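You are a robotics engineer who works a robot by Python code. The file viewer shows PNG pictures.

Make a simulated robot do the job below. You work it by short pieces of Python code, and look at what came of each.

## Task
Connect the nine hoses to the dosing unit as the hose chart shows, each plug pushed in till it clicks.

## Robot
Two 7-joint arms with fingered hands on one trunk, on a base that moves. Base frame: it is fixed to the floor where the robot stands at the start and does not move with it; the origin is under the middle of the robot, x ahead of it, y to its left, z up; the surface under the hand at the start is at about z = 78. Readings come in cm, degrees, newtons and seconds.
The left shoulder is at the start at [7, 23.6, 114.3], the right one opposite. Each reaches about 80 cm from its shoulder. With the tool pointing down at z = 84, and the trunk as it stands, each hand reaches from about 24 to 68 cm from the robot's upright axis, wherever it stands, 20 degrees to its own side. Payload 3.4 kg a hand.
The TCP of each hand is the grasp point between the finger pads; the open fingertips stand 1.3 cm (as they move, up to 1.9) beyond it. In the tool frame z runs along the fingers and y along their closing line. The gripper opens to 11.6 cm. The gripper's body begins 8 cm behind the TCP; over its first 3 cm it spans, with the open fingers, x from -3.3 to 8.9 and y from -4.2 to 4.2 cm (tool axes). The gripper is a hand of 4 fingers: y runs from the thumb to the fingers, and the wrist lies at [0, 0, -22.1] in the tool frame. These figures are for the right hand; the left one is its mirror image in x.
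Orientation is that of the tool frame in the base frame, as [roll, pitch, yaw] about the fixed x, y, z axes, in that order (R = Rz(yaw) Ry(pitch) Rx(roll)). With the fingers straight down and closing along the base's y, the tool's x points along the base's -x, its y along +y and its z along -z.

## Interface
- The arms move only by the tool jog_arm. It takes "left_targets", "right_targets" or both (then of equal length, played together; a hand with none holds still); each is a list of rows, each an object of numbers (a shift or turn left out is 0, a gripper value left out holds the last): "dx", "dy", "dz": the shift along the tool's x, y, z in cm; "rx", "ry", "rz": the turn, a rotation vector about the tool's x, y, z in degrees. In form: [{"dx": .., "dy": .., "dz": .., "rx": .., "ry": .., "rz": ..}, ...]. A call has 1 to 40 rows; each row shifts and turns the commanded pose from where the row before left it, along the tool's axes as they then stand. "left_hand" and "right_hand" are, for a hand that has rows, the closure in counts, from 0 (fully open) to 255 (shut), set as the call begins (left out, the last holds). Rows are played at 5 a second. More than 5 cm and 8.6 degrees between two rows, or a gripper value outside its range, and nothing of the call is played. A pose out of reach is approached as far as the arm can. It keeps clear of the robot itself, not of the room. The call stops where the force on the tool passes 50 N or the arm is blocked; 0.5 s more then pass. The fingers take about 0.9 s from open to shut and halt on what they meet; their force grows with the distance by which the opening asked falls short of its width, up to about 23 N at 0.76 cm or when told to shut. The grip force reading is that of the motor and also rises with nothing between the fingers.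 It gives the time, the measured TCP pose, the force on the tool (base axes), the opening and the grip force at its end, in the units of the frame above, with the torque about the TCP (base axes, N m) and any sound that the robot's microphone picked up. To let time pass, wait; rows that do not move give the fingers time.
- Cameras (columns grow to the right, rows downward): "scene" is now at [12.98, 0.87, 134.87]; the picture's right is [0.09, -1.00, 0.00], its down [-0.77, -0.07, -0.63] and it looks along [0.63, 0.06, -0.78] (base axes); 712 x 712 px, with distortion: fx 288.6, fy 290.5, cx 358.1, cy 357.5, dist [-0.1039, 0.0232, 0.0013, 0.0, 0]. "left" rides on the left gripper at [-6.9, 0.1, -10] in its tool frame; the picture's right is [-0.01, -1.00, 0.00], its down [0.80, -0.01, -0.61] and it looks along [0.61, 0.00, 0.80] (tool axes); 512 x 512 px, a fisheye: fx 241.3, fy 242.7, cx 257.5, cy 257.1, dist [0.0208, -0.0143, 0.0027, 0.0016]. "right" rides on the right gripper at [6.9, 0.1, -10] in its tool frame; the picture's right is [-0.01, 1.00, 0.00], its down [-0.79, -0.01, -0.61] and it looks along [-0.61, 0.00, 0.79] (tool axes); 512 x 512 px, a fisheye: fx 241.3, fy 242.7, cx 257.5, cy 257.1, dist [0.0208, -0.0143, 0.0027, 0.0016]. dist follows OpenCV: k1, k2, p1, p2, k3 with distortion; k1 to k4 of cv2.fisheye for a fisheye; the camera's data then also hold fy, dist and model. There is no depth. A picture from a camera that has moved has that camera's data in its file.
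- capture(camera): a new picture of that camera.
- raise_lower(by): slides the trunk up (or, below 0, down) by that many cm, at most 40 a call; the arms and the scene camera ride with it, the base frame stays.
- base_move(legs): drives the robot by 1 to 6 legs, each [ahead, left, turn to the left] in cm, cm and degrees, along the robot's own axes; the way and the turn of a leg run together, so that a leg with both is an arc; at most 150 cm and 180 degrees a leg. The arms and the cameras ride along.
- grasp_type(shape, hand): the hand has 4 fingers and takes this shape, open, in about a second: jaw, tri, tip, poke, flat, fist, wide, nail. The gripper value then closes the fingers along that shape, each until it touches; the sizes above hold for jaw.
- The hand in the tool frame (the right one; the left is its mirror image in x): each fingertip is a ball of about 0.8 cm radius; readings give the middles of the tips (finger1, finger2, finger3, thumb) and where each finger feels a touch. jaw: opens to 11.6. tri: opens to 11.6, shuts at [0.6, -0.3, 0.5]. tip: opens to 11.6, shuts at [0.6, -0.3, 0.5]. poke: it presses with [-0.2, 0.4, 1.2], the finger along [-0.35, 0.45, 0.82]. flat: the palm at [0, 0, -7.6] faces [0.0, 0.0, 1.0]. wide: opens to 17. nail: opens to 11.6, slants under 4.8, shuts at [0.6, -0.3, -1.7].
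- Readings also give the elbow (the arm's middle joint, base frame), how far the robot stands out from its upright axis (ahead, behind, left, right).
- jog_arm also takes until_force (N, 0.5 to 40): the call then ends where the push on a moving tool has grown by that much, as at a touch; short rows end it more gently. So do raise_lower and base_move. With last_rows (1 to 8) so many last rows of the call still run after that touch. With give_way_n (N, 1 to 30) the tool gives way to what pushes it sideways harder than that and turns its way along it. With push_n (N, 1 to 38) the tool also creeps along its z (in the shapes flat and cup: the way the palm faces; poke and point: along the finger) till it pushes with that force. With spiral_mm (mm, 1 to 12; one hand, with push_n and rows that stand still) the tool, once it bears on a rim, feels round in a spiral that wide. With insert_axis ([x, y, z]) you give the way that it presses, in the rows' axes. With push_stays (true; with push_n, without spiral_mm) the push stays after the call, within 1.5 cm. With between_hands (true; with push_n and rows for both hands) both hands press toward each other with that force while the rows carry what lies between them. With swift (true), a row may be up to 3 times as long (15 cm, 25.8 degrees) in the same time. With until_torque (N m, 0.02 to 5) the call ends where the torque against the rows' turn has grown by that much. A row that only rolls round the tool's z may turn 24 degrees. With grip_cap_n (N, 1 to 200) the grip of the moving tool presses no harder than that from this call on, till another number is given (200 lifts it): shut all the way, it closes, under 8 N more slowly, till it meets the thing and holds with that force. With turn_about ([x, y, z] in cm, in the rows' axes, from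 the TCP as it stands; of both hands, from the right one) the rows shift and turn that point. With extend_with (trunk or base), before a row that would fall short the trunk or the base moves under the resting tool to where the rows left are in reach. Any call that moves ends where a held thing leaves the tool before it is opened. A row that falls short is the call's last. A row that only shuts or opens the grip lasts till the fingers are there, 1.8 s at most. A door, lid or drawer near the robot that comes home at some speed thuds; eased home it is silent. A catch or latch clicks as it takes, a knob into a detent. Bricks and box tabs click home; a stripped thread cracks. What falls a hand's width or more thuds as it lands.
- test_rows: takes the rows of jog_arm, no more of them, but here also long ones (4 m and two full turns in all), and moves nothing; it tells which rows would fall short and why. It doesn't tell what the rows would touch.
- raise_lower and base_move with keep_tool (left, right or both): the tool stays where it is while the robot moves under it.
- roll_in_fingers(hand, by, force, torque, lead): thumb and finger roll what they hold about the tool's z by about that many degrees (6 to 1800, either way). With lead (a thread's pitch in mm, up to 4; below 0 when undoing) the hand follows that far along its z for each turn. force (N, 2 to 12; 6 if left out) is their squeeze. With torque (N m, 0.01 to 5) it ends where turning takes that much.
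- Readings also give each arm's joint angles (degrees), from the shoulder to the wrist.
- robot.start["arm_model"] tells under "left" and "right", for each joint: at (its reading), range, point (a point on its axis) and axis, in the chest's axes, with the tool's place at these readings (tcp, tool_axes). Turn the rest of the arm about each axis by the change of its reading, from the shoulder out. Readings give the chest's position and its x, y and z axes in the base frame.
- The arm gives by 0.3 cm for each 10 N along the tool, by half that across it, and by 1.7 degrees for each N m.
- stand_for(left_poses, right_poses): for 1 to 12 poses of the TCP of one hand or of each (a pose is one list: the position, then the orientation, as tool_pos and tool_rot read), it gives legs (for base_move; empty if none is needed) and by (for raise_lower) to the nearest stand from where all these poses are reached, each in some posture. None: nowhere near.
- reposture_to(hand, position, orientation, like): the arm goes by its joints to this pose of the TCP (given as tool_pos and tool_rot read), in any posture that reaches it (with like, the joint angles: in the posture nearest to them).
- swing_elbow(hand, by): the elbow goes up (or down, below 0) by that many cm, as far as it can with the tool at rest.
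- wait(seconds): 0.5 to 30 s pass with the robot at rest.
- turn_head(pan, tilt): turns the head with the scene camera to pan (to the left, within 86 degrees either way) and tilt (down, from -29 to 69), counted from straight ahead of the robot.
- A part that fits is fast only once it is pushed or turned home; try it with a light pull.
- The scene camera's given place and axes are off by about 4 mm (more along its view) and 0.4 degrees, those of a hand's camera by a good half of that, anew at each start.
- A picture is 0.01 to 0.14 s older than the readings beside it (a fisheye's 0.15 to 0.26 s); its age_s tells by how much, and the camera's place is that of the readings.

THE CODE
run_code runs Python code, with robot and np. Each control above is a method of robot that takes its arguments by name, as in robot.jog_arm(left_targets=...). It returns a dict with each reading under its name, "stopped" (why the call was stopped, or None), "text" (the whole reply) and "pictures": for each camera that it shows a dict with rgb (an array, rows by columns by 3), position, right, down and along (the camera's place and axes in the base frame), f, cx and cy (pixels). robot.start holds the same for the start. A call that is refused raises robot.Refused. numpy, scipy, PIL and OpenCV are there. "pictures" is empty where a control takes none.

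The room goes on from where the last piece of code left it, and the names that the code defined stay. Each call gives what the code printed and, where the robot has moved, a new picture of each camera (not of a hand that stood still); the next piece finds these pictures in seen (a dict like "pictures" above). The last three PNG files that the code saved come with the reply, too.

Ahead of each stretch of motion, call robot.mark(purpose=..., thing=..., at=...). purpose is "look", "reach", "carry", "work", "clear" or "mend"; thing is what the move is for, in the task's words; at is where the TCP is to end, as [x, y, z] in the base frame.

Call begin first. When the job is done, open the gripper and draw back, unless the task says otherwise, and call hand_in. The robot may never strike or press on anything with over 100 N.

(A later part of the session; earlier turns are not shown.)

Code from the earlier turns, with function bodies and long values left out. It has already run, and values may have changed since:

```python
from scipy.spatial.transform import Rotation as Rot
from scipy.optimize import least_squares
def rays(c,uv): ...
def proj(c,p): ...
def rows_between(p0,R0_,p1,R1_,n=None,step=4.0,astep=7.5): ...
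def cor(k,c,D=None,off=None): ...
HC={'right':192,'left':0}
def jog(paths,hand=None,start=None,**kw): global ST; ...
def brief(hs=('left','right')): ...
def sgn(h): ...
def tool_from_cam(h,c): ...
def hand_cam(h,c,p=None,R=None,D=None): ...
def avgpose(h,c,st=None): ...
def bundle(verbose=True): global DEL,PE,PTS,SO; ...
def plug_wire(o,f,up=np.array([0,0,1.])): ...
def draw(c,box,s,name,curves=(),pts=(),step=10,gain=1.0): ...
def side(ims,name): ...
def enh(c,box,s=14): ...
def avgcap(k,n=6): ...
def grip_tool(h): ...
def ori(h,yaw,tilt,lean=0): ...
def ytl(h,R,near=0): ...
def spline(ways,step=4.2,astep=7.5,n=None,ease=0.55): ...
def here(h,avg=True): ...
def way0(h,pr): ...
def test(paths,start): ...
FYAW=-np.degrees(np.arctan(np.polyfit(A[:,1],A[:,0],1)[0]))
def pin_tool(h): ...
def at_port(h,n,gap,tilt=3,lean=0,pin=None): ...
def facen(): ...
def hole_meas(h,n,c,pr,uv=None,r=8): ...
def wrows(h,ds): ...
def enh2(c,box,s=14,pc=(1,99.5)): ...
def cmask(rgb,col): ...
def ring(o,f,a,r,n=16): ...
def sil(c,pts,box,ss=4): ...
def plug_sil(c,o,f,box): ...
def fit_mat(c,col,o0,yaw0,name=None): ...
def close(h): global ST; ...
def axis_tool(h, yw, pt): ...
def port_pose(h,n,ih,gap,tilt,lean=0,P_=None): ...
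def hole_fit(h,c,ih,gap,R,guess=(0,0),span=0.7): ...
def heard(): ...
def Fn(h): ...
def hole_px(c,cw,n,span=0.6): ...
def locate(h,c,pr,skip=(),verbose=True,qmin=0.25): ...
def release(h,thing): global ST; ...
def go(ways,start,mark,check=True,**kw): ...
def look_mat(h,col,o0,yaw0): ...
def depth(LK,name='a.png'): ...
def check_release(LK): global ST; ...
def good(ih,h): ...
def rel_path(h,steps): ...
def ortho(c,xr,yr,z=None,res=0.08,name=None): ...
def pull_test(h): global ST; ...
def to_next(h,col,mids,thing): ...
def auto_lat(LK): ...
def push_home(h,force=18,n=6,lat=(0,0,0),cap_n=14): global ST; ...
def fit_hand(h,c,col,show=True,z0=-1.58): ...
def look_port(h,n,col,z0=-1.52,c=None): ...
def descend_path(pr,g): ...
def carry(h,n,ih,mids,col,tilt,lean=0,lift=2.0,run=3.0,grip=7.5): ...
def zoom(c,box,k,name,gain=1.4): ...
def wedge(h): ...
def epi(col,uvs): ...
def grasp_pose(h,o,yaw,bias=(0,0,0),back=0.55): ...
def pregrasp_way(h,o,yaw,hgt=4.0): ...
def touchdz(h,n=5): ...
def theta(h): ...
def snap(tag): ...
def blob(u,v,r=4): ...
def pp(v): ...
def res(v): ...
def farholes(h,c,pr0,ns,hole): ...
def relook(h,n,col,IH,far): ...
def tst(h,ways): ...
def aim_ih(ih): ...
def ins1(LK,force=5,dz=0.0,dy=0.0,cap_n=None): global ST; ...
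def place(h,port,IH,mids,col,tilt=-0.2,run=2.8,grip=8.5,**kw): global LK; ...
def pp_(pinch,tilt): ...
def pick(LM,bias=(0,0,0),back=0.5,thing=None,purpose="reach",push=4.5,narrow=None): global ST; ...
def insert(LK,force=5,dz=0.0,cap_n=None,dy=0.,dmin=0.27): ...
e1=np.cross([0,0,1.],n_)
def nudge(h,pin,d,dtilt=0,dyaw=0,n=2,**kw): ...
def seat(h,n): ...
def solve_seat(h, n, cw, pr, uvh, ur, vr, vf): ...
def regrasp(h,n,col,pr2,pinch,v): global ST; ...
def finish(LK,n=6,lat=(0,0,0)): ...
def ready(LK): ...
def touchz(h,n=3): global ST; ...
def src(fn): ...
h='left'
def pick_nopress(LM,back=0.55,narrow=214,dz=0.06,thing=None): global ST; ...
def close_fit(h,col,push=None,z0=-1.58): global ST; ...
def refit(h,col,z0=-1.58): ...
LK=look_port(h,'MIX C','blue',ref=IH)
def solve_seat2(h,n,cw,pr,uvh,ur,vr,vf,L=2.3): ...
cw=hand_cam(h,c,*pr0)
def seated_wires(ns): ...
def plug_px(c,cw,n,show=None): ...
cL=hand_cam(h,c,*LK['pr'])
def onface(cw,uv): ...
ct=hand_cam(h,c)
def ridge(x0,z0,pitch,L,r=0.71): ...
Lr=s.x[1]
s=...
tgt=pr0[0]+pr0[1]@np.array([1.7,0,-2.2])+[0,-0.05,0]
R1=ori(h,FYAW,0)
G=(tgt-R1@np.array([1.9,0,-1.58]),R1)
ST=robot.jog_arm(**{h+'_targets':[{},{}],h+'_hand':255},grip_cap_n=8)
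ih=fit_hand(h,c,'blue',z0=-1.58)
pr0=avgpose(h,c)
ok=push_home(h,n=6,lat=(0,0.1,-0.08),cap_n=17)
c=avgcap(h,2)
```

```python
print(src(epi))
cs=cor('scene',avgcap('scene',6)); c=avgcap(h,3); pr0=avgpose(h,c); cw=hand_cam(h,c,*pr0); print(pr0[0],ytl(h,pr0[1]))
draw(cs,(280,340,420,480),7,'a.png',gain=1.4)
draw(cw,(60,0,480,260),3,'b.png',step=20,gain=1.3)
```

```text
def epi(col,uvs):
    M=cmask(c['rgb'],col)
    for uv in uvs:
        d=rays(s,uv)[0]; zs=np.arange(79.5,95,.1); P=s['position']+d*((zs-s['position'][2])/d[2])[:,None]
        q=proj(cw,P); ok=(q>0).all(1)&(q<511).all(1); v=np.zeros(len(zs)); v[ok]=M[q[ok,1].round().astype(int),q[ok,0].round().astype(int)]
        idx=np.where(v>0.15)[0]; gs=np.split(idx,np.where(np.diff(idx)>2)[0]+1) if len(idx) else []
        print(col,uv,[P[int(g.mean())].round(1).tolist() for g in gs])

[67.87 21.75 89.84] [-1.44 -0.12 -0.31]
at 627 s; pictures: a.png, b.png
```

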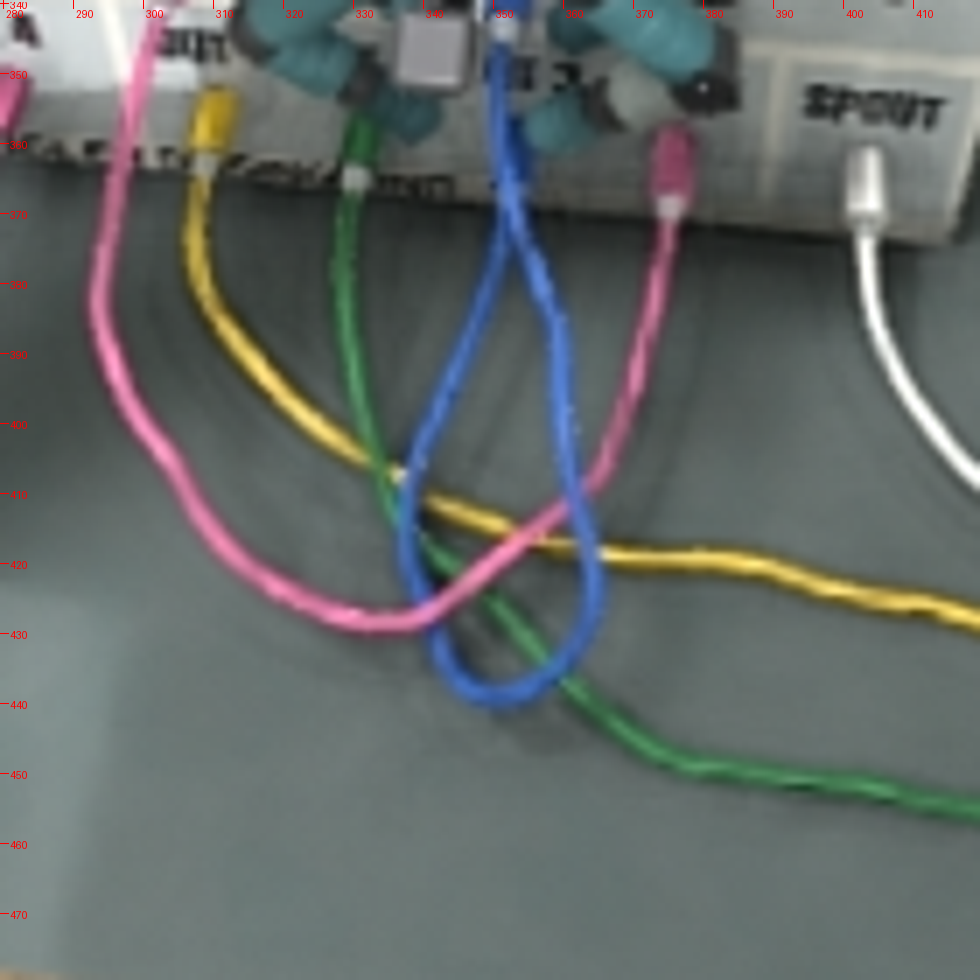

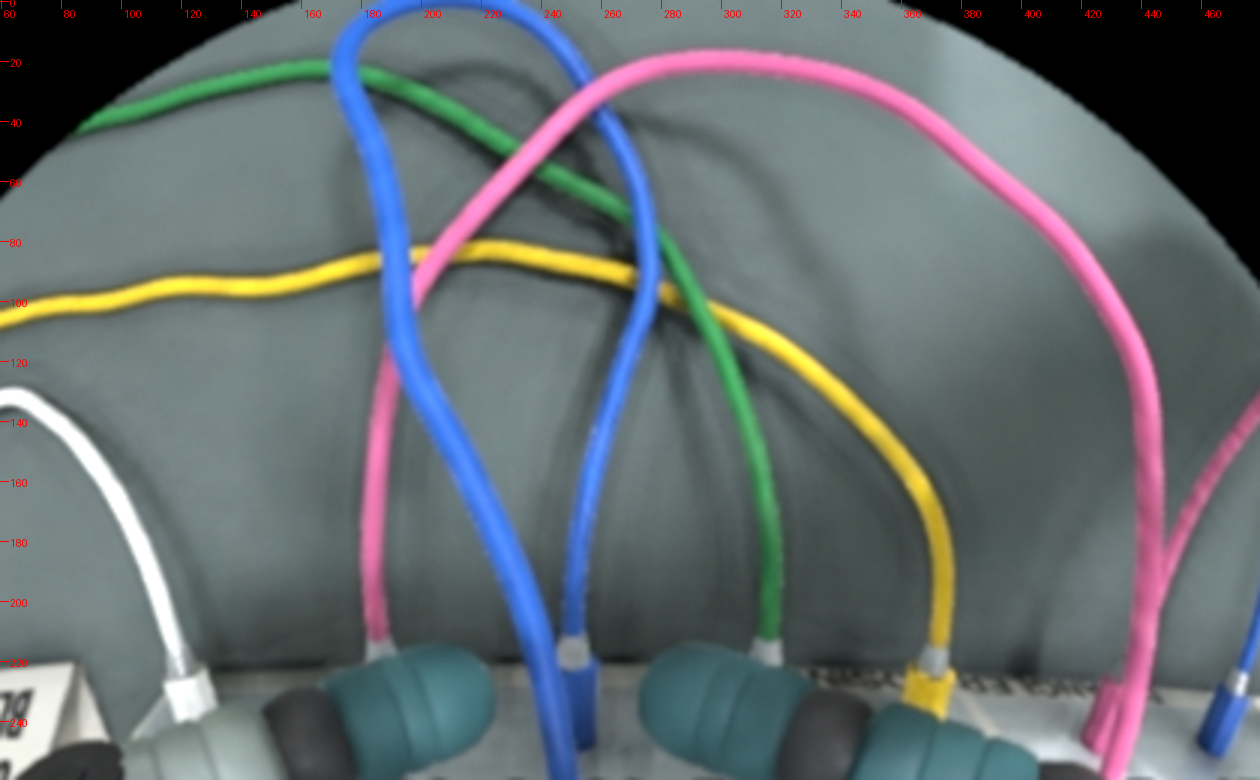

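```python
s=cs
epi('blue',[(346,390),(338,410),(339,422),(343,434),(351,439),(360,435),(364,424),(362,410),(359,388),(355,375)])
epi('pink',[(293,380),(298,398),(307,412),(320,424),(334,428),(350,419),(365,407),(372,385)])
epi('green',[(329,385),(332,402),(348,424),(366,441),(378,448)])
print(fit_mat(cs,'green',(52.55,-1.6),-91))
og=(52.55,-1.6)
ways=[[67.6,21.7,93.5,-2,0,0],[63,17,96,-25,0,0],[55,6,92,-70,-1,0],pregrasp_way(h,og,-91,3.5),pregrasp_way(h,og,-91,0),[47.5,4,83,-95,0,0],[44,13,84,-80,0,0],[43.5,23,86,-55,0,0],[47,29,91,-20,0,0],[57,27.5,92,-5,0,0],[66,26.5,89.8,-1,0,0]]
print(tst(h,ways))
```

```text
blue (346, 390) [[64.7, 22.3, 81.9], [59.3, 21.4, 90.5], [57.8, 21.1, 92.8]]
blue (338, 410) [[59.3, 23.3, 82.8], [57.1, 22.7, 87.0]]
blue (339, 422) [[58.0, 23.0, 80.3], [56.9, 22.8, 82.4]]
blue (343, 434) [[55.7, 21.9, 79.8], [55.3, 21.8, 80.6], [54.8, 21.7, 81.8]]
blue (351, 439) [[53.7, 20.0, 82.4]]
blue (360, 435) [[54.0, 18.3, 83.8]]
blue (364, 424) [[57.5, 17.9, 81.3], [56.3, 17.8, 83.7]]
blue (362, 410) [[60.2, 18.5, 82.1], [58.5, 18.4, 85.2]]
blue (359, 388) [[64.0, 19.5, 84.2]]
blue (355, 375) [[70.5, 21.0, 79.5], [69.5, 20.9, 80.9], [66.1, 20.5, 85.7], [61.8, 20.0, 91.8]]
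pink (293, 380) [[61.6, 31.9, 88.8]]
pink (298, 398) [[58.7, 30.6, 87.2]]
pink (307, 412) [[56.9, 28.7, 85.5], [55.3, 27.9, 88.6]]
pink (320, 424) [[55.5, 26.1, 83.8]]
pink (334, 428) [[55.5, 23.5, 82.6]]
pink (350, 419) [[57.9, 20.7, 82.2]]
pink (365, 407) []
pink (372, 385) [[65.7, 16.9, 83.1], [60.1, 16.8, 91.6], [58.4, 16.8, 94.1]]
green (329, 385) [[64.7, 25.9, 83.4]]
green (332, 402) [[61.5, 24.9, 81.9]]
green (348, 424) [[57.7, 21.1, 80.3]]
green (366, 441) [[54.5, 17.2, 80.2]]
green (378, 448) [[53.4, 14.7, 79.8]]
(array([52.44, -1.63, 80.09]), np.float64(-88.75987104054269), np.float64(-3.8993396584495916))
every row is in reach
left fingertips at the last pose, as now bent (base frame): [[64.1, 24.5, 91.6], [67.9, 24.3, 91.6], [68.0, 28.3, 91.5], [64.2, 28.3, 91.5]]
at 627 s; pictures: scene
```

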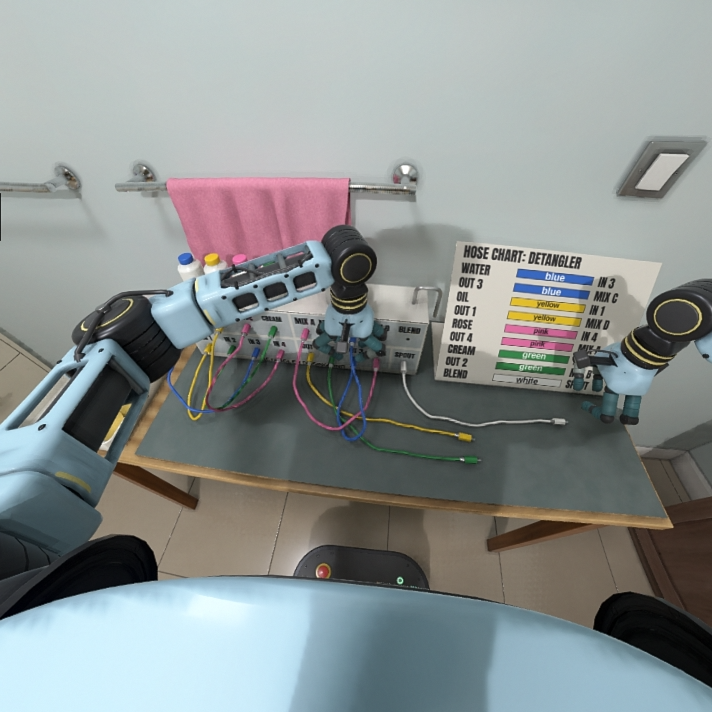

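```python
start={h:here(h)}; l0=way0(h,start[h])
og,yg=(52.44,-1.63),-89
w=pregrasp_way(h,og,yg,3.6)
go({h:[l0,[l0[0]-0.5,l0[1],92.4,-2,0,0],[63,15,93.5,-28,0,0],[55.5,4.5,88.5,-70,-1,0],w]},start,dict(purpose='reach',thing='green hose plug (from OUT 2)',at=np.round(pregrasp_way(h,og,yg,0)[:3],1).tolist()))
LM=look_mat(h,'green',og,yg)
if LM['score']<-2 and np.linalg.norm(LM['o'][:2]-og)<0.6:
    IH=pick(LM,back=0.5,thing='green hose plug (from OUT 2)'); print(good(IH,h),theta(h))
```

```text
t 631.1 stopped: None | base [18.77, 16.0, 0.1]
  left [52.53, -0.41, 82.21] [180.0, 1.1, -89.0] F [-0.9, -0.4, 1.4]  M [-0.01, -0.01, -0.01] w 2.3 g 0.1 
    tips [[-1.9, 1.95, -1.66], [1.9, 1.99, -1.71], [1.93, -1.95, -1.65], [-1.98, -1.93, -1.6]] q [74.3, -15.2, -93.6, 75.6, 75.1, -87.9, -87.5]
plug [52.53 -1.5  80.09] -90.0 score -2.29 vs expected [0.09 0.13]
t 633.9 stopped: stopped in row 8 (left hand): the force on the tool changed by as much as was asked; the commanded pose now lies on the row's line, as far along as the tool got | base [18.77, 16.01, 0.1]
  left [52.48, -0.08, 78.45] [179.9, 1.7, -90.2] F [0.1, 0.6, -0.2]  M [0.0, 0.01, 0.0] w 2.26 g 0.1 
    tips [[-1.9, 1.95, -1.66], [1.9, 1.99, -1.71], [1.96, -1.92, -1.69], [-1.98, -1.93, -1.6]] q [70.7, -15.3, -97.0, 73.1, 72.6, -84.7, -89.6]
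  >> stopped in row 8 (left hand): the force on the tool changed by as much as was asked; the commanded pose now lies on the row's line, as far along as the tool got
t 636.0 stopped: None | base [18.77, 16.01, 0.1]
  left [52.43, 0.06, 78.38] [179.9, 1.7, -90.2] F [0.8, 0.2, 4.2] [0.46, 0.21, 3.21] M [0.02, 0.01, 0.0] w 0.07 g 5.0 
    tips [[-1.97, 0.8, -1.68], [1.91, 1.33, -1.78], [1.9, -1.21, -1.77], [-1.83, -0.57, -1.67]] q [70.5, -15.4, -97.1, 72.9, 72.5, -84.6, -89.7]
  >> left_touch: [-, [1.85, 0.72, -1.65], [1.89, -0.71, -1.68], [-1.53, -0.14, -1.06]]
in hand: back 0.48 y -0.00 z -1.57 yaw -2.8 pitch 1.6 pin [ 5.03 -0.16 -1.66]
ball height 80.09
True [12. 10.]
at 636 s; pictures: scene, left, a.png, b.png
```

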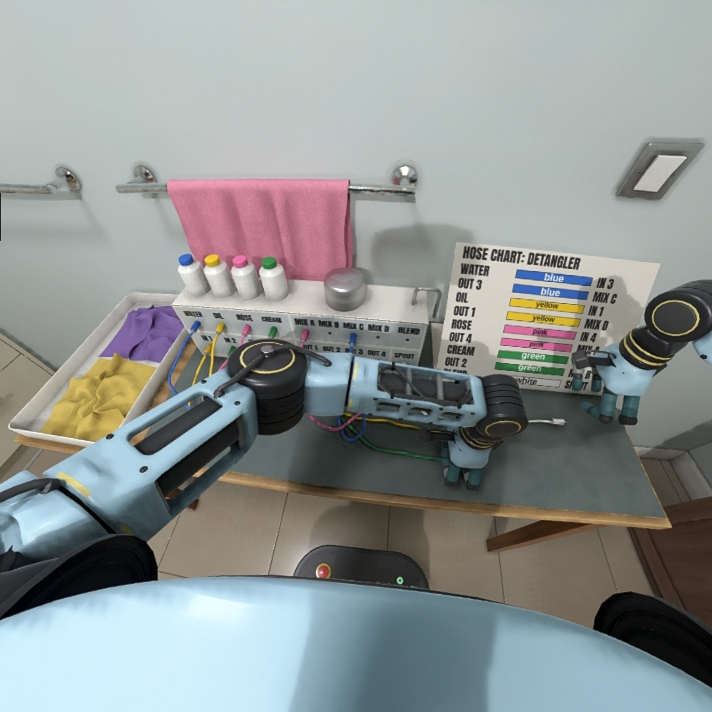

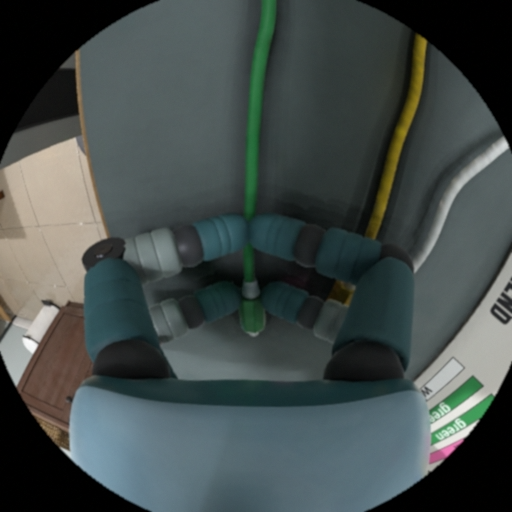

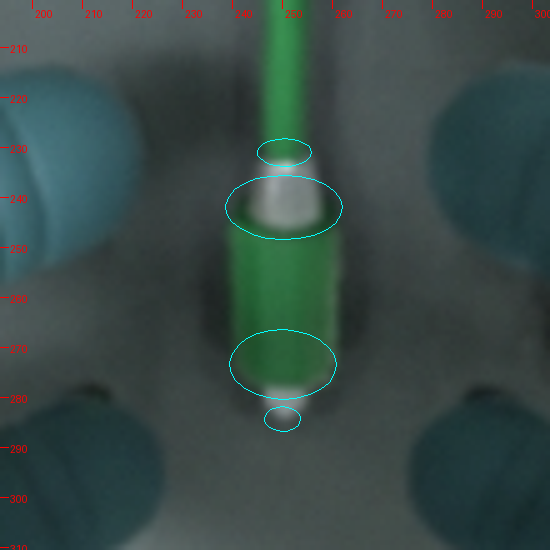

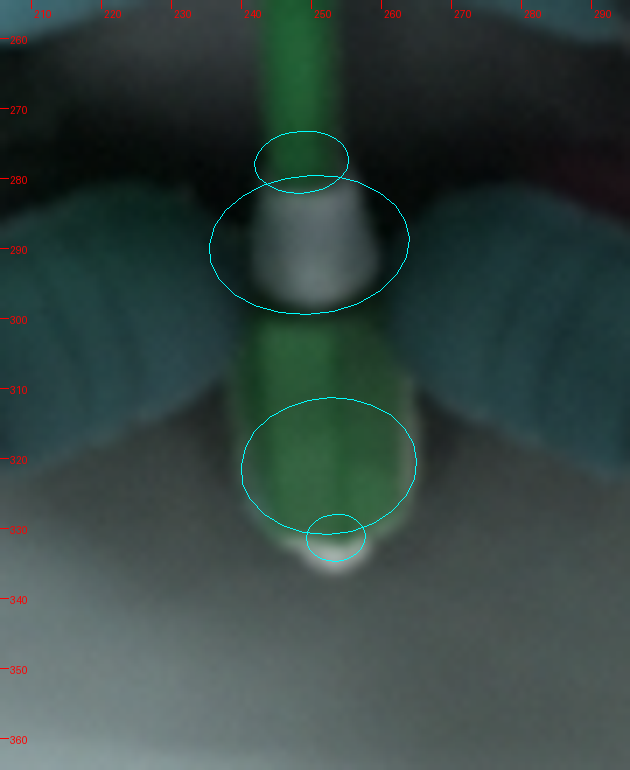

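```python
def look2(h,n,col,IH,far=(),z0=-1.52,sz=0.07,ih=None):
    c=avgcap(h,3); pr0=avgpose(h,c)
    if ih is None: ih=fit_hand(h,c,col,show=False,z0=z0,ref=IH)
    if ih is None: return
    gap0=(PTS[n]-pr0[0]-pr0[1]@ih['pin'])@facen(); d0=PTS[n]-pr0[0]-pr0[1]@ih['pin']
    off,q,cc,circ=hole_fit(h,c,ih,gap0,pr0[1],(d0@e1,d0[2]),0.42); ob={n:proj(hand_cam(h,c),cc)[0]}
    cw=hand_cam(h,c,*pr0)
    for k in far:
        r=hole_px(c,cw,k)
        if r and r[1]>0.2: ob[k]=r[0]
    X=np.array([PTS[k] for k in ob]); U=np.array(list(ob.values())); sg=np.array([[.3]]+[[.6]]*(len(ob)-1))
    def pp(v): return pr0[0]+v[:3],Rot.from_rotvec(np.radians(v[3:])).as_matrix()@pr0[1]
    sol=least_squares(lambda v:np.r_[((proj(hand_cam(h,c,*pp(v)),X)-U)/sg).ravel(),v[:3]/[.25,.25,sz],v[3:]/.2],np.zeros(6),loss='cauchy',f_scale=1.5)
    prL=pp(sol.x); d=PTS[n]-prL[0]-prL[1]@ih['pin']; gap=d@facen(); fw=prL[1]@ih['f']
    pinch=prL[0]+prL[1]@np.array([1.9*sgn(h),ih['y'],ih['z']]); dp=PTS[n]-pinch; dp=dp-(dp@facen())*facen()
    print('holes',list(ob),'shift',sol.x,'res',sol.fun[:-6].round(1)); print('TCP',pr0[0],'gap %.2f (raw %.2f)'%(gap,gap0),'lat of pin',d-gap*facen(),'of pinch',dp,'q %.1f'%q,'heading %.1f'%np.degrees(np.arctan2(fw[1],fw[0])))
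    u0=251 if h=='left' else 262
    draw(hand_cam(h,c),(u0-45,255,u0+45,375),7,'c.png',plug_wire(ih['o'],ih['f'])+[circ],gain=1.3)
    return dict(pr=prL,pr0=pr0,ih=ih,gap=gap,lat=d-gap*facen(),n=n,h=h,col=col,q=q,dp=dp,c=c)
mids=[[48.3,4.5,82.5,-95,-1,0],[45.0,13.5,83.8,-80,0,0],[45.0,22,87,-50,0,0],[49.5,26.6,91.5,-16,0,0],[57,26.9,91.6,-5,0,0]]
LK0=carry(h,'MIX B',IH,mids,'green',0,run=2.8,grip=9)
print(theta(h))
LK=look2(h,'MIX B','green',IH,far=('BLEND',))
```

```text
t 641.9 stopped: None | base [18.77, 16.01, 0.1]
  left [65.81, 26.62, 89.75] [179.9, 0.0, -4.4] F [0.2, -0.2, 0.4]  M [0.0, 0.03, 0.04] w 0.0 g 8.9 
    tips [[-1.83, 0.7, -1.79], [1.91, 1.33, -1.78], [1.9, -1.21, -1.77], [-1.83, -0.57, -1.67]] q [77.5, 34.0, -78.8, 99.1, 80.4, -95.5, -30.8]
  >> left_touch: [-, [1.77, 0.66, -1.72], [1.83, -0.59, -1.7], -]
in hand: back 0.48 y -0.01 z -1.50 yaw -2.7 pitch -0.1 pin [ 5.04 -0.16 -1.49]
landmarks [('BLEND', 0.4, 0.0), ('MIX B', 0.46, 0.0)] shift [-0.09 -0.07 -0.05 -0.02  0.   -0.  ]
gap 1.48 offset (left,up) by map [0.07 0.26] seen [0.06 0.26] q 5.2 plug heading -0.3 pitch -0.1
[5. 6.]
in hand: back 0.48 y -0.02 z -1.50 yaw -2.4 pitch -0.0 pin [ 5.04 -0.15 -1.5 ]
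holes ['MIX B', 'BLEND'] shift [-0.12 -0.06 -0.03 -0.    0.03  0.02] res [-0.1 -0.2  0.1  0.1]
TCP [65.79 26.59 89.69] gap 1.51 (raw 1.39) lat of pin [0.   0.07 0.24] of pinch [0.   0.04 0.23] q 5.2 heading -1.9
at 642 s; pictures: scene, left, c.png
```

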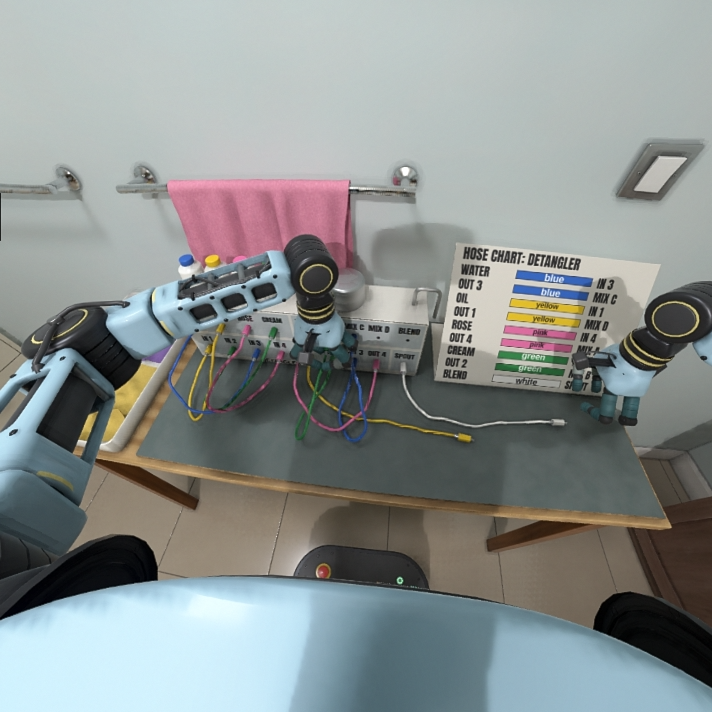

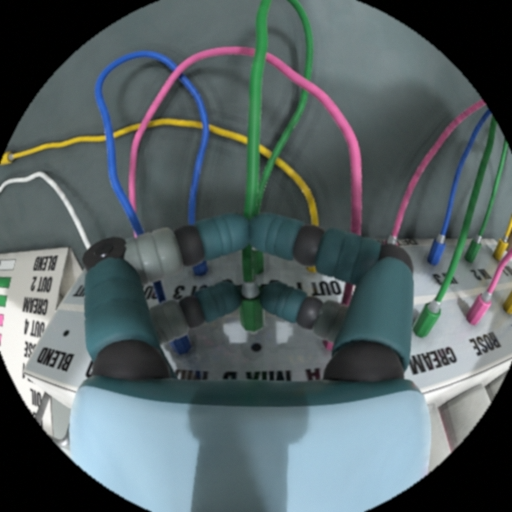

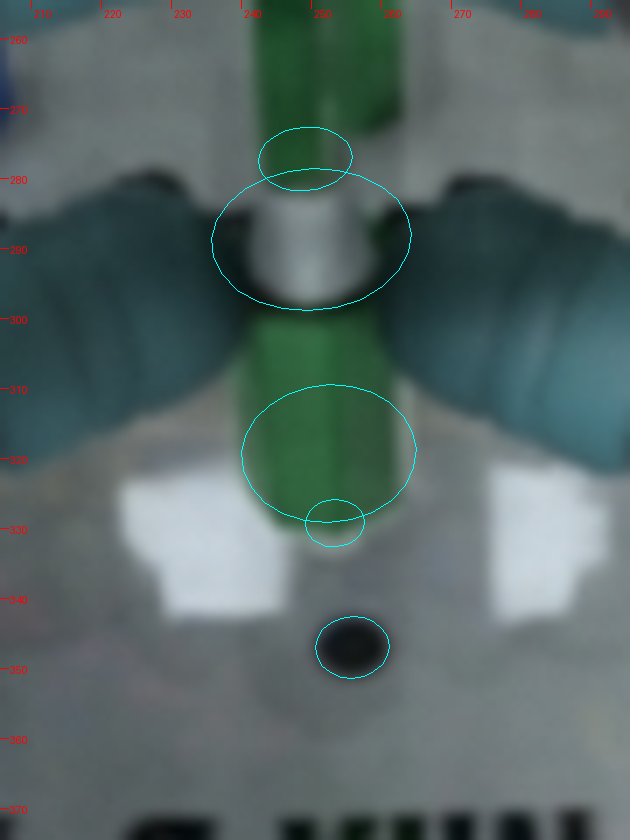

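```python
d=ins1(LK,force=5,dz=-0.14)
c,prx,ih=LK['last']; print('TCP',prx[0],ytl(h,prx[1]),'theta',theta(h))
```

```text
t 644.3 stopped: stopped in row 10 (left hand): the force on the tool changed by as much as was asked; the commanded pose now lies on the row's line, as far along as the tool got | base [18.77, 16.0, 0.1]
  left [67.68, 26.8, 89.74] [179.9, -0.1, -4.3] F [-1.4, -0.6, -0.1]  M [0.02, -0.02, 0.0] w 0.0 g 9.2 
    tips [[-1.83, 0.7, -1.79], [1.91, 1.33, -1.78], [1.9, -1.21, -1.77], [-1.83, -0.57, -1.67]] q [78.0, 32.1, -78.6, 94.1, 80.0, -95.3, -33.9]
  >> left_touch: [-, [1.75, 0.67, -1.66], [1.86, -0.64, -1.73], -]
  >> stopped in row 10 (left hand): the force on the tool changed by as much as was asked; the commanded pose now lies on the row's line, as far along as the tool got
in hand: back 0.52 y -0.00 z -1.47 yaw -4.5 pitch 0.8 pin [ 4.99 -0.24 -1.52]
landmarks [('BLEND', array([ 52.77, 316.07]), 0.3664056956768036)]
depth 0.50 (by travel 0.43) pin off axis [ 0.01  0.3  -0.14] landmarks 1
TCP [67.73 26.75 89.73] [-4.24  0.1   0.09] theta [10.  4.]
at 644 s; pictures: scene, left, a.png
```

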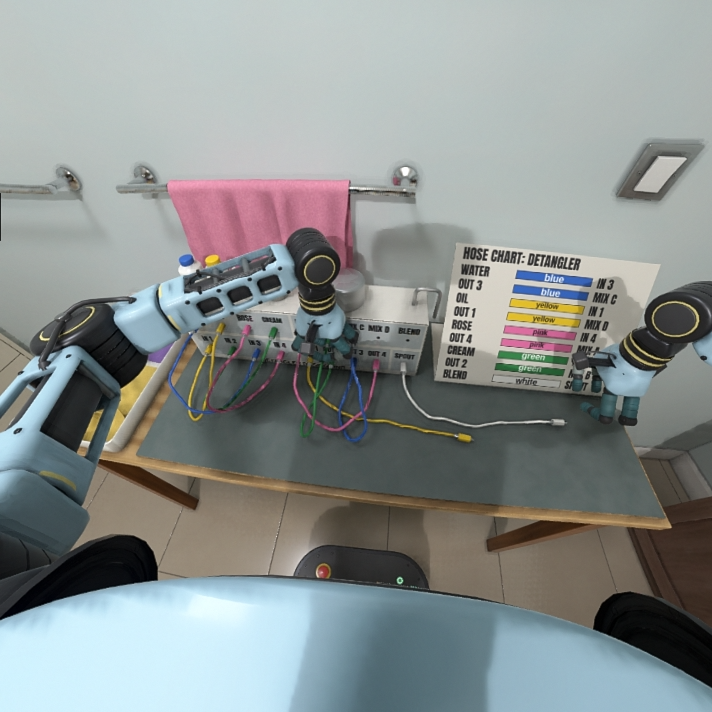

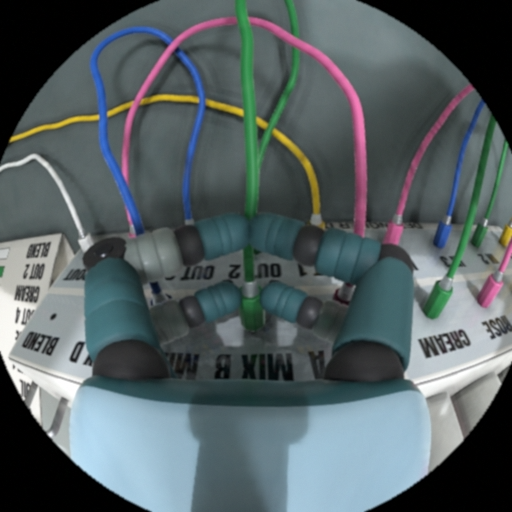

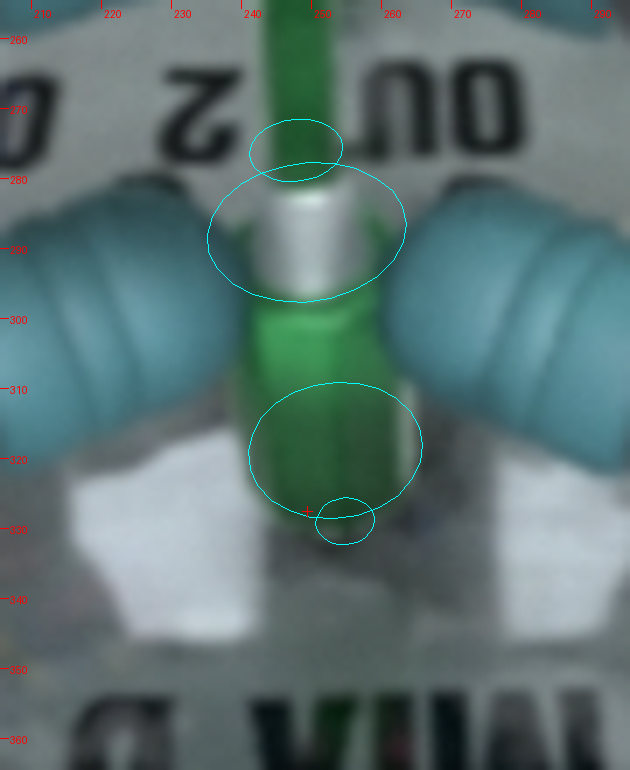

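```python
ok=push_home(h,n=6,lat=(0,-0.06,0.05),cap_n=17); print(ok,theta(h))
c=avgcap(h,2); zoom(c,(206,255,296,365),7,'a.png')
if ok: print(check_release(LK))
```

```text
t 646.4 stopped: None | base [18.76, 16.0, 0.1]
  left [68.43, 26.71, 89.95] [180.0, -0.3, -4.5] F [-15.4, 1.5, 1.7]  M [-0.03, -0.25, 0.0] w 0.0 g 17.0 
    tips [[-1.83, 0.7, -1.79], [1.87, 1.15, -1.79], [1.91, -1.07, -1.81], [-1.83, -0.57, -1.67]] q [78.2, 30.8, -78.5, 91.1, 79.8, -95.2, -35.7]
  >> left_touch: [-, [1.72, 0.73, -1.76], [1.95, -0.63, -1.6], -]
  >> heard: snap
True [ 4. 26.]
pull 1.01 force 5.0 [] [68.25, 26.76, 89.84] [5.03, 0.42, 1.34]
True
at 648 s; pictures: scene, left, a.png
```

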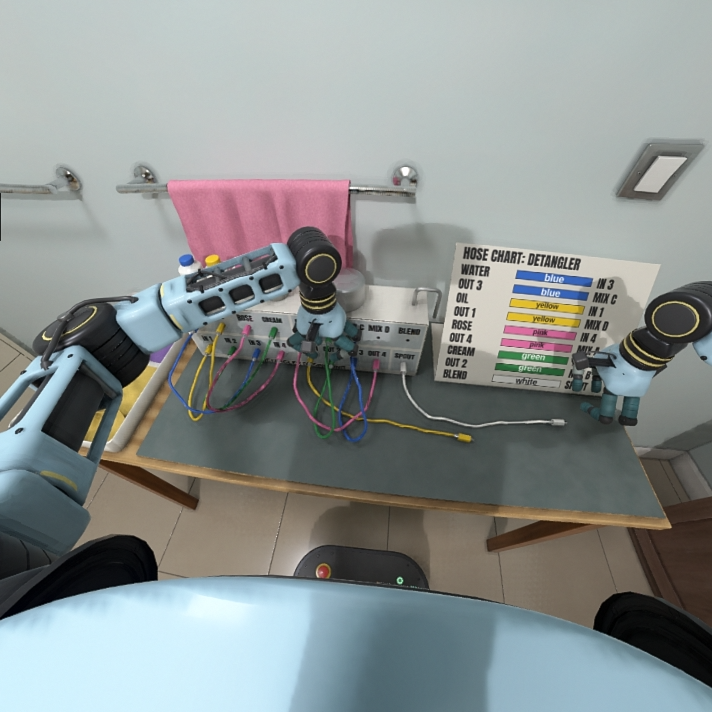

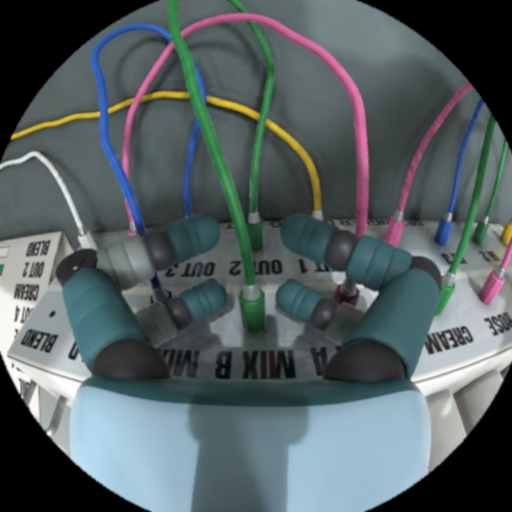

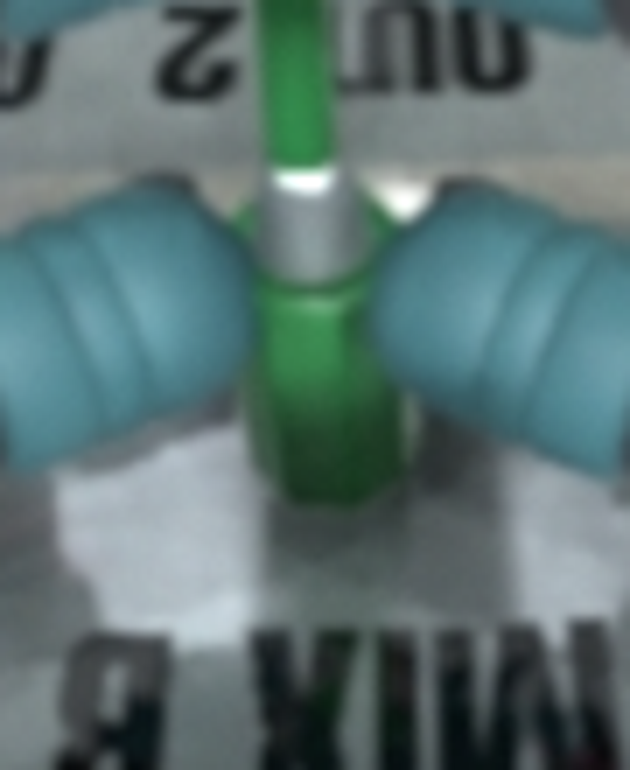

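```python
cs=cor('scene',avgcap('scene',5)); oy,yy_,sc=fit_mat(cs,'yellow',(57.26,-1.13),-100); print(oy,yy_,sc)
start={h:here(h)}; l0=way0(h,start[h])
w=pregrasp_way(h,oy,yy_,3.6)
go({h:[l0,[l0[0]-0.5,l0[1],92.6,-4,0,0],[64,18.5,94,-28,0,0],[59,5.5,89,-75,-1,0],w]},start,dict(purpose='reach',thing='yellow hose plug (from OUT 1)',at=np.round(pregrasp_way(h,oy,yy_,0)[:3],1).tolist()))
LM=look_mat(h,'yellow',oy,yy_)
c=avgcap(h,2); cw=hand_cam(h,c,*LM['pr'])
ortho(cw,(50,68),(-8,12),res=0.025,name='b.png')
```

```text
[57.28 -1.1  80.09] -99.52482303229992 -3.557268370627017
t 653.2 stopped: None | base [18.77, 16.0, 0.1]
  left [57.64, 0.26, 82.16] [179.9, 1.7, -99.4] F [-0.4, 0.6, -0.7]  M [0.01, -0.02, 0.02] w 2.32 g 0.2 
    tips [[-1.92, 1.91, -1.73], [1.97, 2.02, -1.8], [1.91, -2.05, -1.71], [-1.91, -1.93, -1.74]] q [75.1, -16.1, -93.0, 65.0, 76.0, -86.6, -107.2]
plug [57.42 -0.95 80.09] -99.6 score -2.71 vs expected [0.14 0.15]
at 653 s; pictures: scene, left, a.png, b.png
```

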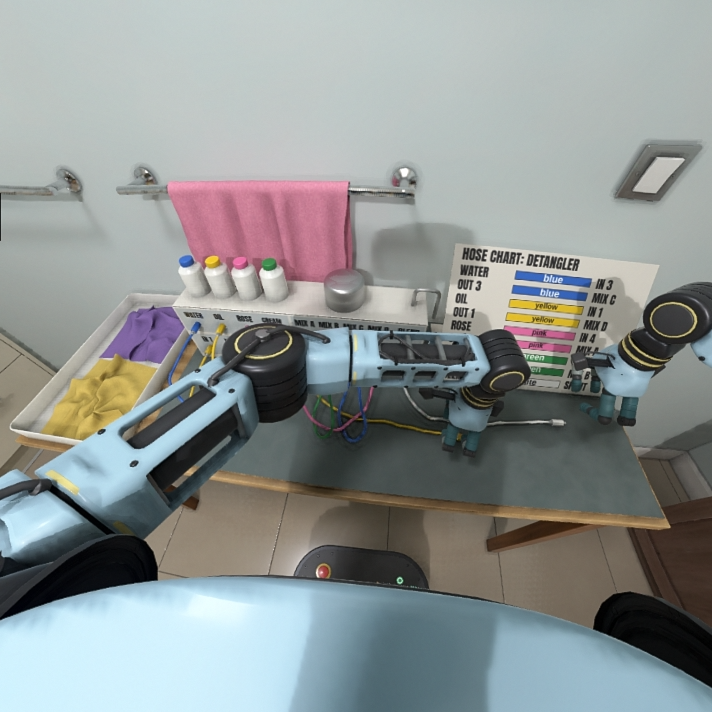

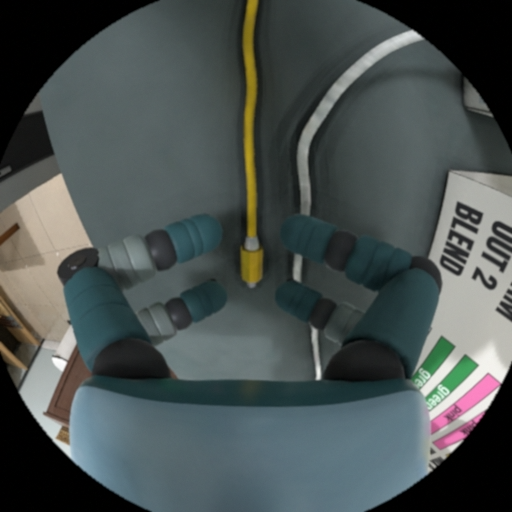

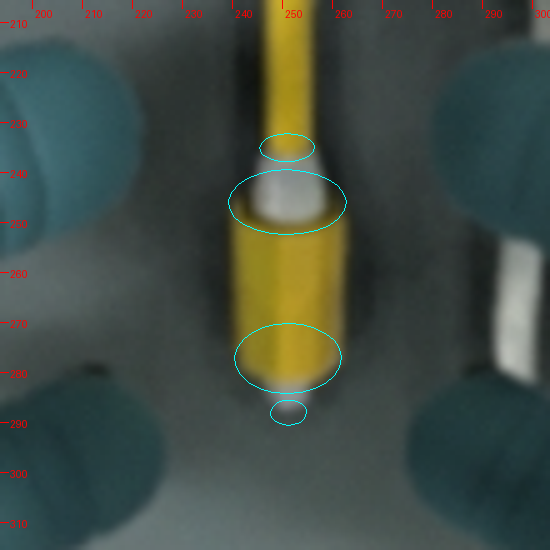

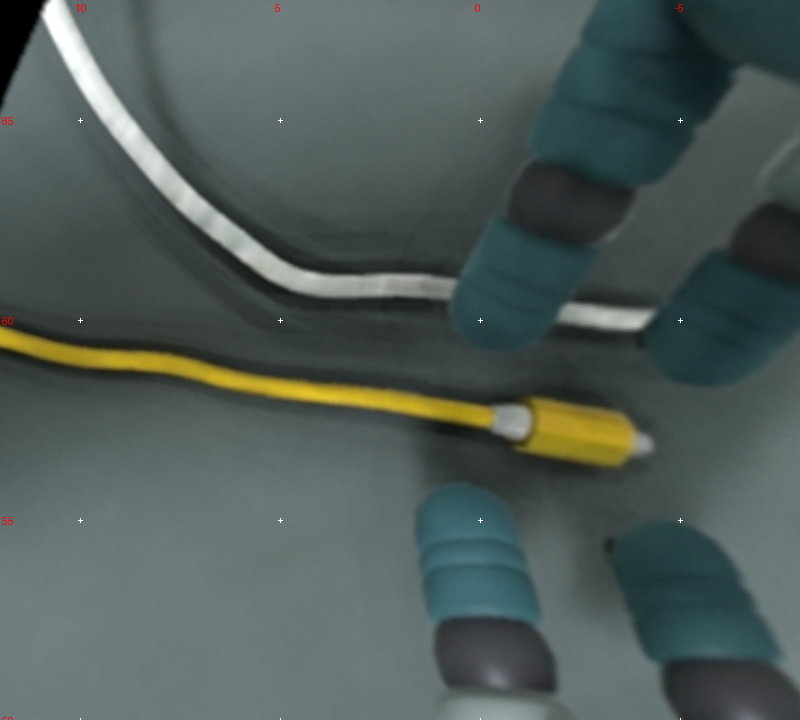

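```python
IH=pick(LM,back=0.5,thing='yellow hose plug (from OUT 1)',narrow=217); print(good(IH,h) if IH else None,theta(h))
```

```text
t 656.1 stopped: stopped in row 9 (left hand): the force on the tool changed by as much as was asked; the commanded pose now lies on the row's line, as far along as the tool got | base [18.77, 16.01, 0.1]
  left [57.66, 0.43, 78.45] [-180.0, 1.2, -99.4] F [0.6, 0.3, 1.2]  M [0.01, 0.01, 0.01] w 1.73 g 0.2 
    tips [[-1.91, 1.65, -1.71], [1.87, 1.56, -1.65], [1.93, -1.67, -1.75], [-1.86, -1.73, -1.72]] q [71.2, -16.2, -95.4, 62.3, 73.5, -82.7, -108.8]
  >> left_touch: [-, [2.3, 1.37, -0.83], -, -]
  >> stopped in row 9 (left hand): the force on the tool changed by as much as was asked; the commanded pose now lies on the row's line, as far along as the tool got
t 657.9 stopped: None | base [18.77, 16.01, 0.1]
  left [57.71, 0.43, 78.43] [-180.0, 1.2, -99.4] F [1.7, 0.5, 3.9] [1.3, -0.09, 3.66] M [0.03, 0.01, -0.03] w 0.17 g 3.1 
    tips [[-1.88, 0.78, -1.68], [1.88, 1.3, -1.75], [1.94, -1.27, -1.83], [-1.88, -0.65, -1.69]] q [71.2, -16.4, -95.5, 62.0, 73.4, -82.7, -108.9]
  >> left_touch: [-, [1.93, 0.7, -1.62], [1.94, -0.73, -1.66], [-1.42, -0.35, -0.91]]
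t 659.0 stopped: None | base [18.77, 16.0, 0.1]
  left [57.69, 0.44, 78.41] [179.9, 1.3, -99.4] F [0.1, -0.3, 4.4] [1.65, -0.35, 4.34] M [0.01, -0.02, 0.01] w 0.14 g 5.5 
    tips [[-1.88, 0.78, -1.68], [1.89, 1.26, -1.76], [1.94, -1.27, -1.83], [-1.88, -0.65, -1.69]] q [71.1, -16.3, -95.5, 62.1, 73.4, -82.7, -108.9]
  >> left_touch: [-, [1.83, 0.7, -1.73], [1.88, -0.7, -1.63], [-1.4, -0.32, -0.92]]
in hand: back 0.55 y -0.08 z -1.58 yaw -0.9 pitch 1.3 pin [ 4.96 -0.13 -1.65]
ball height 80.09
True [ 3. 19.]
at 659 s; pictures: scene, left, b.png
```

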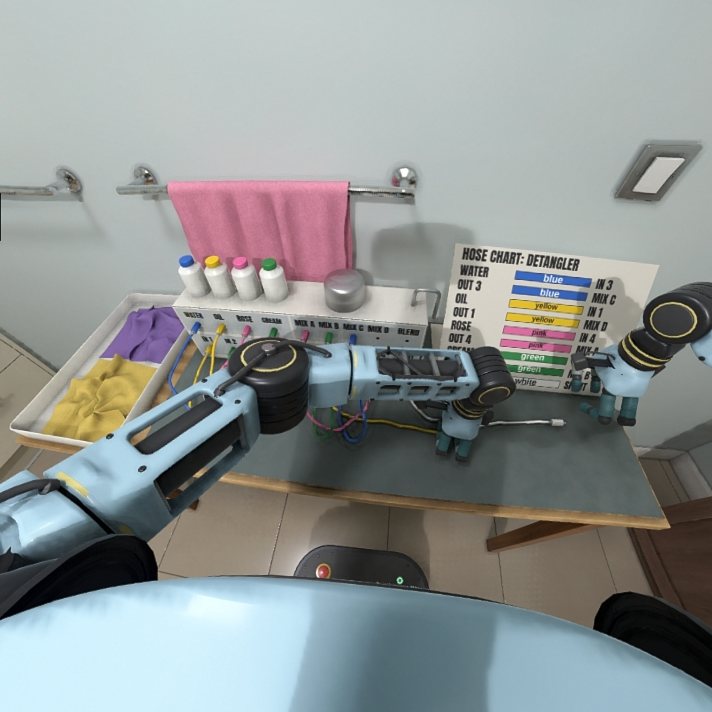

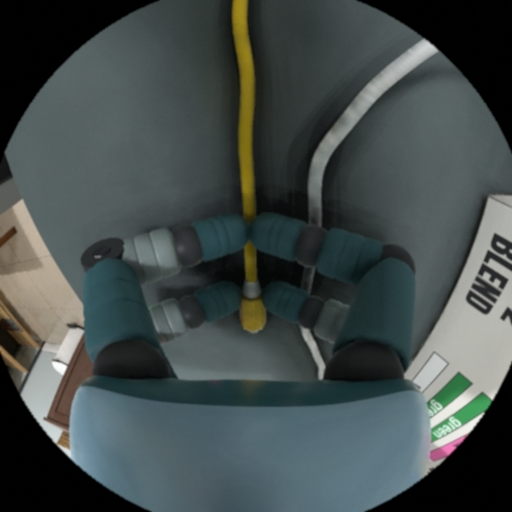

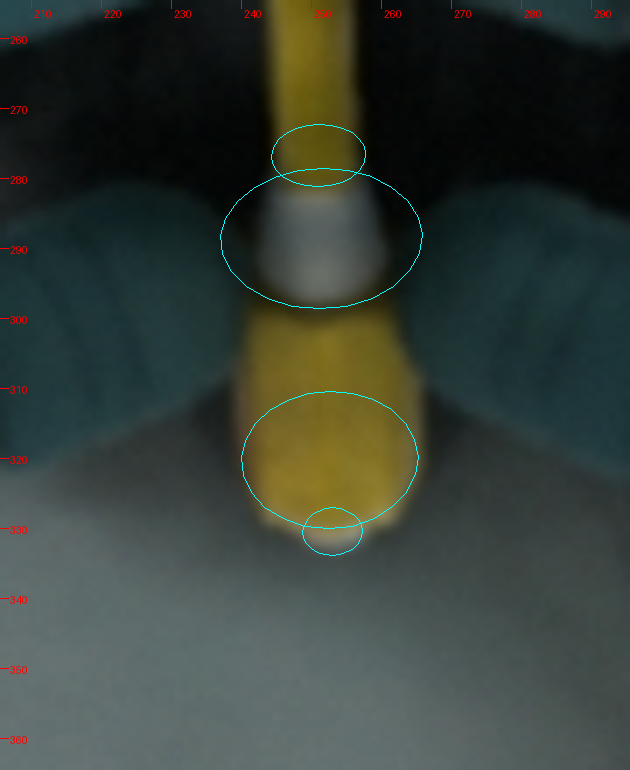

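```python
mids=[[58.0,4.0,86,-76,-1,0],[59.5,10.5,90.3,-38,0,0],[61.5,15.0,90.5,-10,0,0]]
LK0=carry(h,'MIX D',IH,mids,'yellow',0,run=2.0,grip=9)
print(theta(h))
LK=look2(h,'MIX D','yellow',IH,far=('BLEND',),z0=-1.58)
```

```text
t 663.9 stopped: None | base [18.77, 16.01, 0.1]
  left [65.63, 16.48, 89.88] [-179.9, -0.1, -2.7] F [-0.2, 0.3, -0.5]  M [-0.01, 0.01, 0.01] w 0.07 g 9.3 
    tips [[-1.88, 0.78, -1.68], [1.89, 1.26, -1.76], [1.93, -1.26, -1.74], [-1.97, -0.57, -1.72]] q [76.6, 15.2, -77.8, 87.3, 76.4, -97.7, -22.9]
  >> left_touch: [-, [1.8, 0.68, -1.7], [1.92, -0.72, -1.67], -]
in hand: back 0.55 y -0.04 z -1.54 yaw -1.6 pitch -0.2 pin [ 4.97 -0.12 -1.53]
landmarks [('MIX D', array([254.63, 343.53]), 0.40679946541786194)]
gap 1.37 offset (left,up) by map [-0.07 -0.  ] seen [0.05 0.1 ] q 5.2 plug heading 0.2 pitch -0.1
[6. 7.]
in hand: back 0.55 y -0.04 z -1.54 yaw -1.9 pitch -0.2 pin [ 4.97 -0.14 -1.52]
holes ['MIX D'] shift [-0.14 -0.11 -0.01  0.    0.01 -0.01] res [-0.  -0.1]
TCP [65.64 16.56 89.86] gap 1.50 (raw 1.37) lat of pin [0.   0.03 0.02] of pinch [0.   0.06 0.01] q 5.2 heading -0.8
at 664 s; pictures: scene, left, c.png
```

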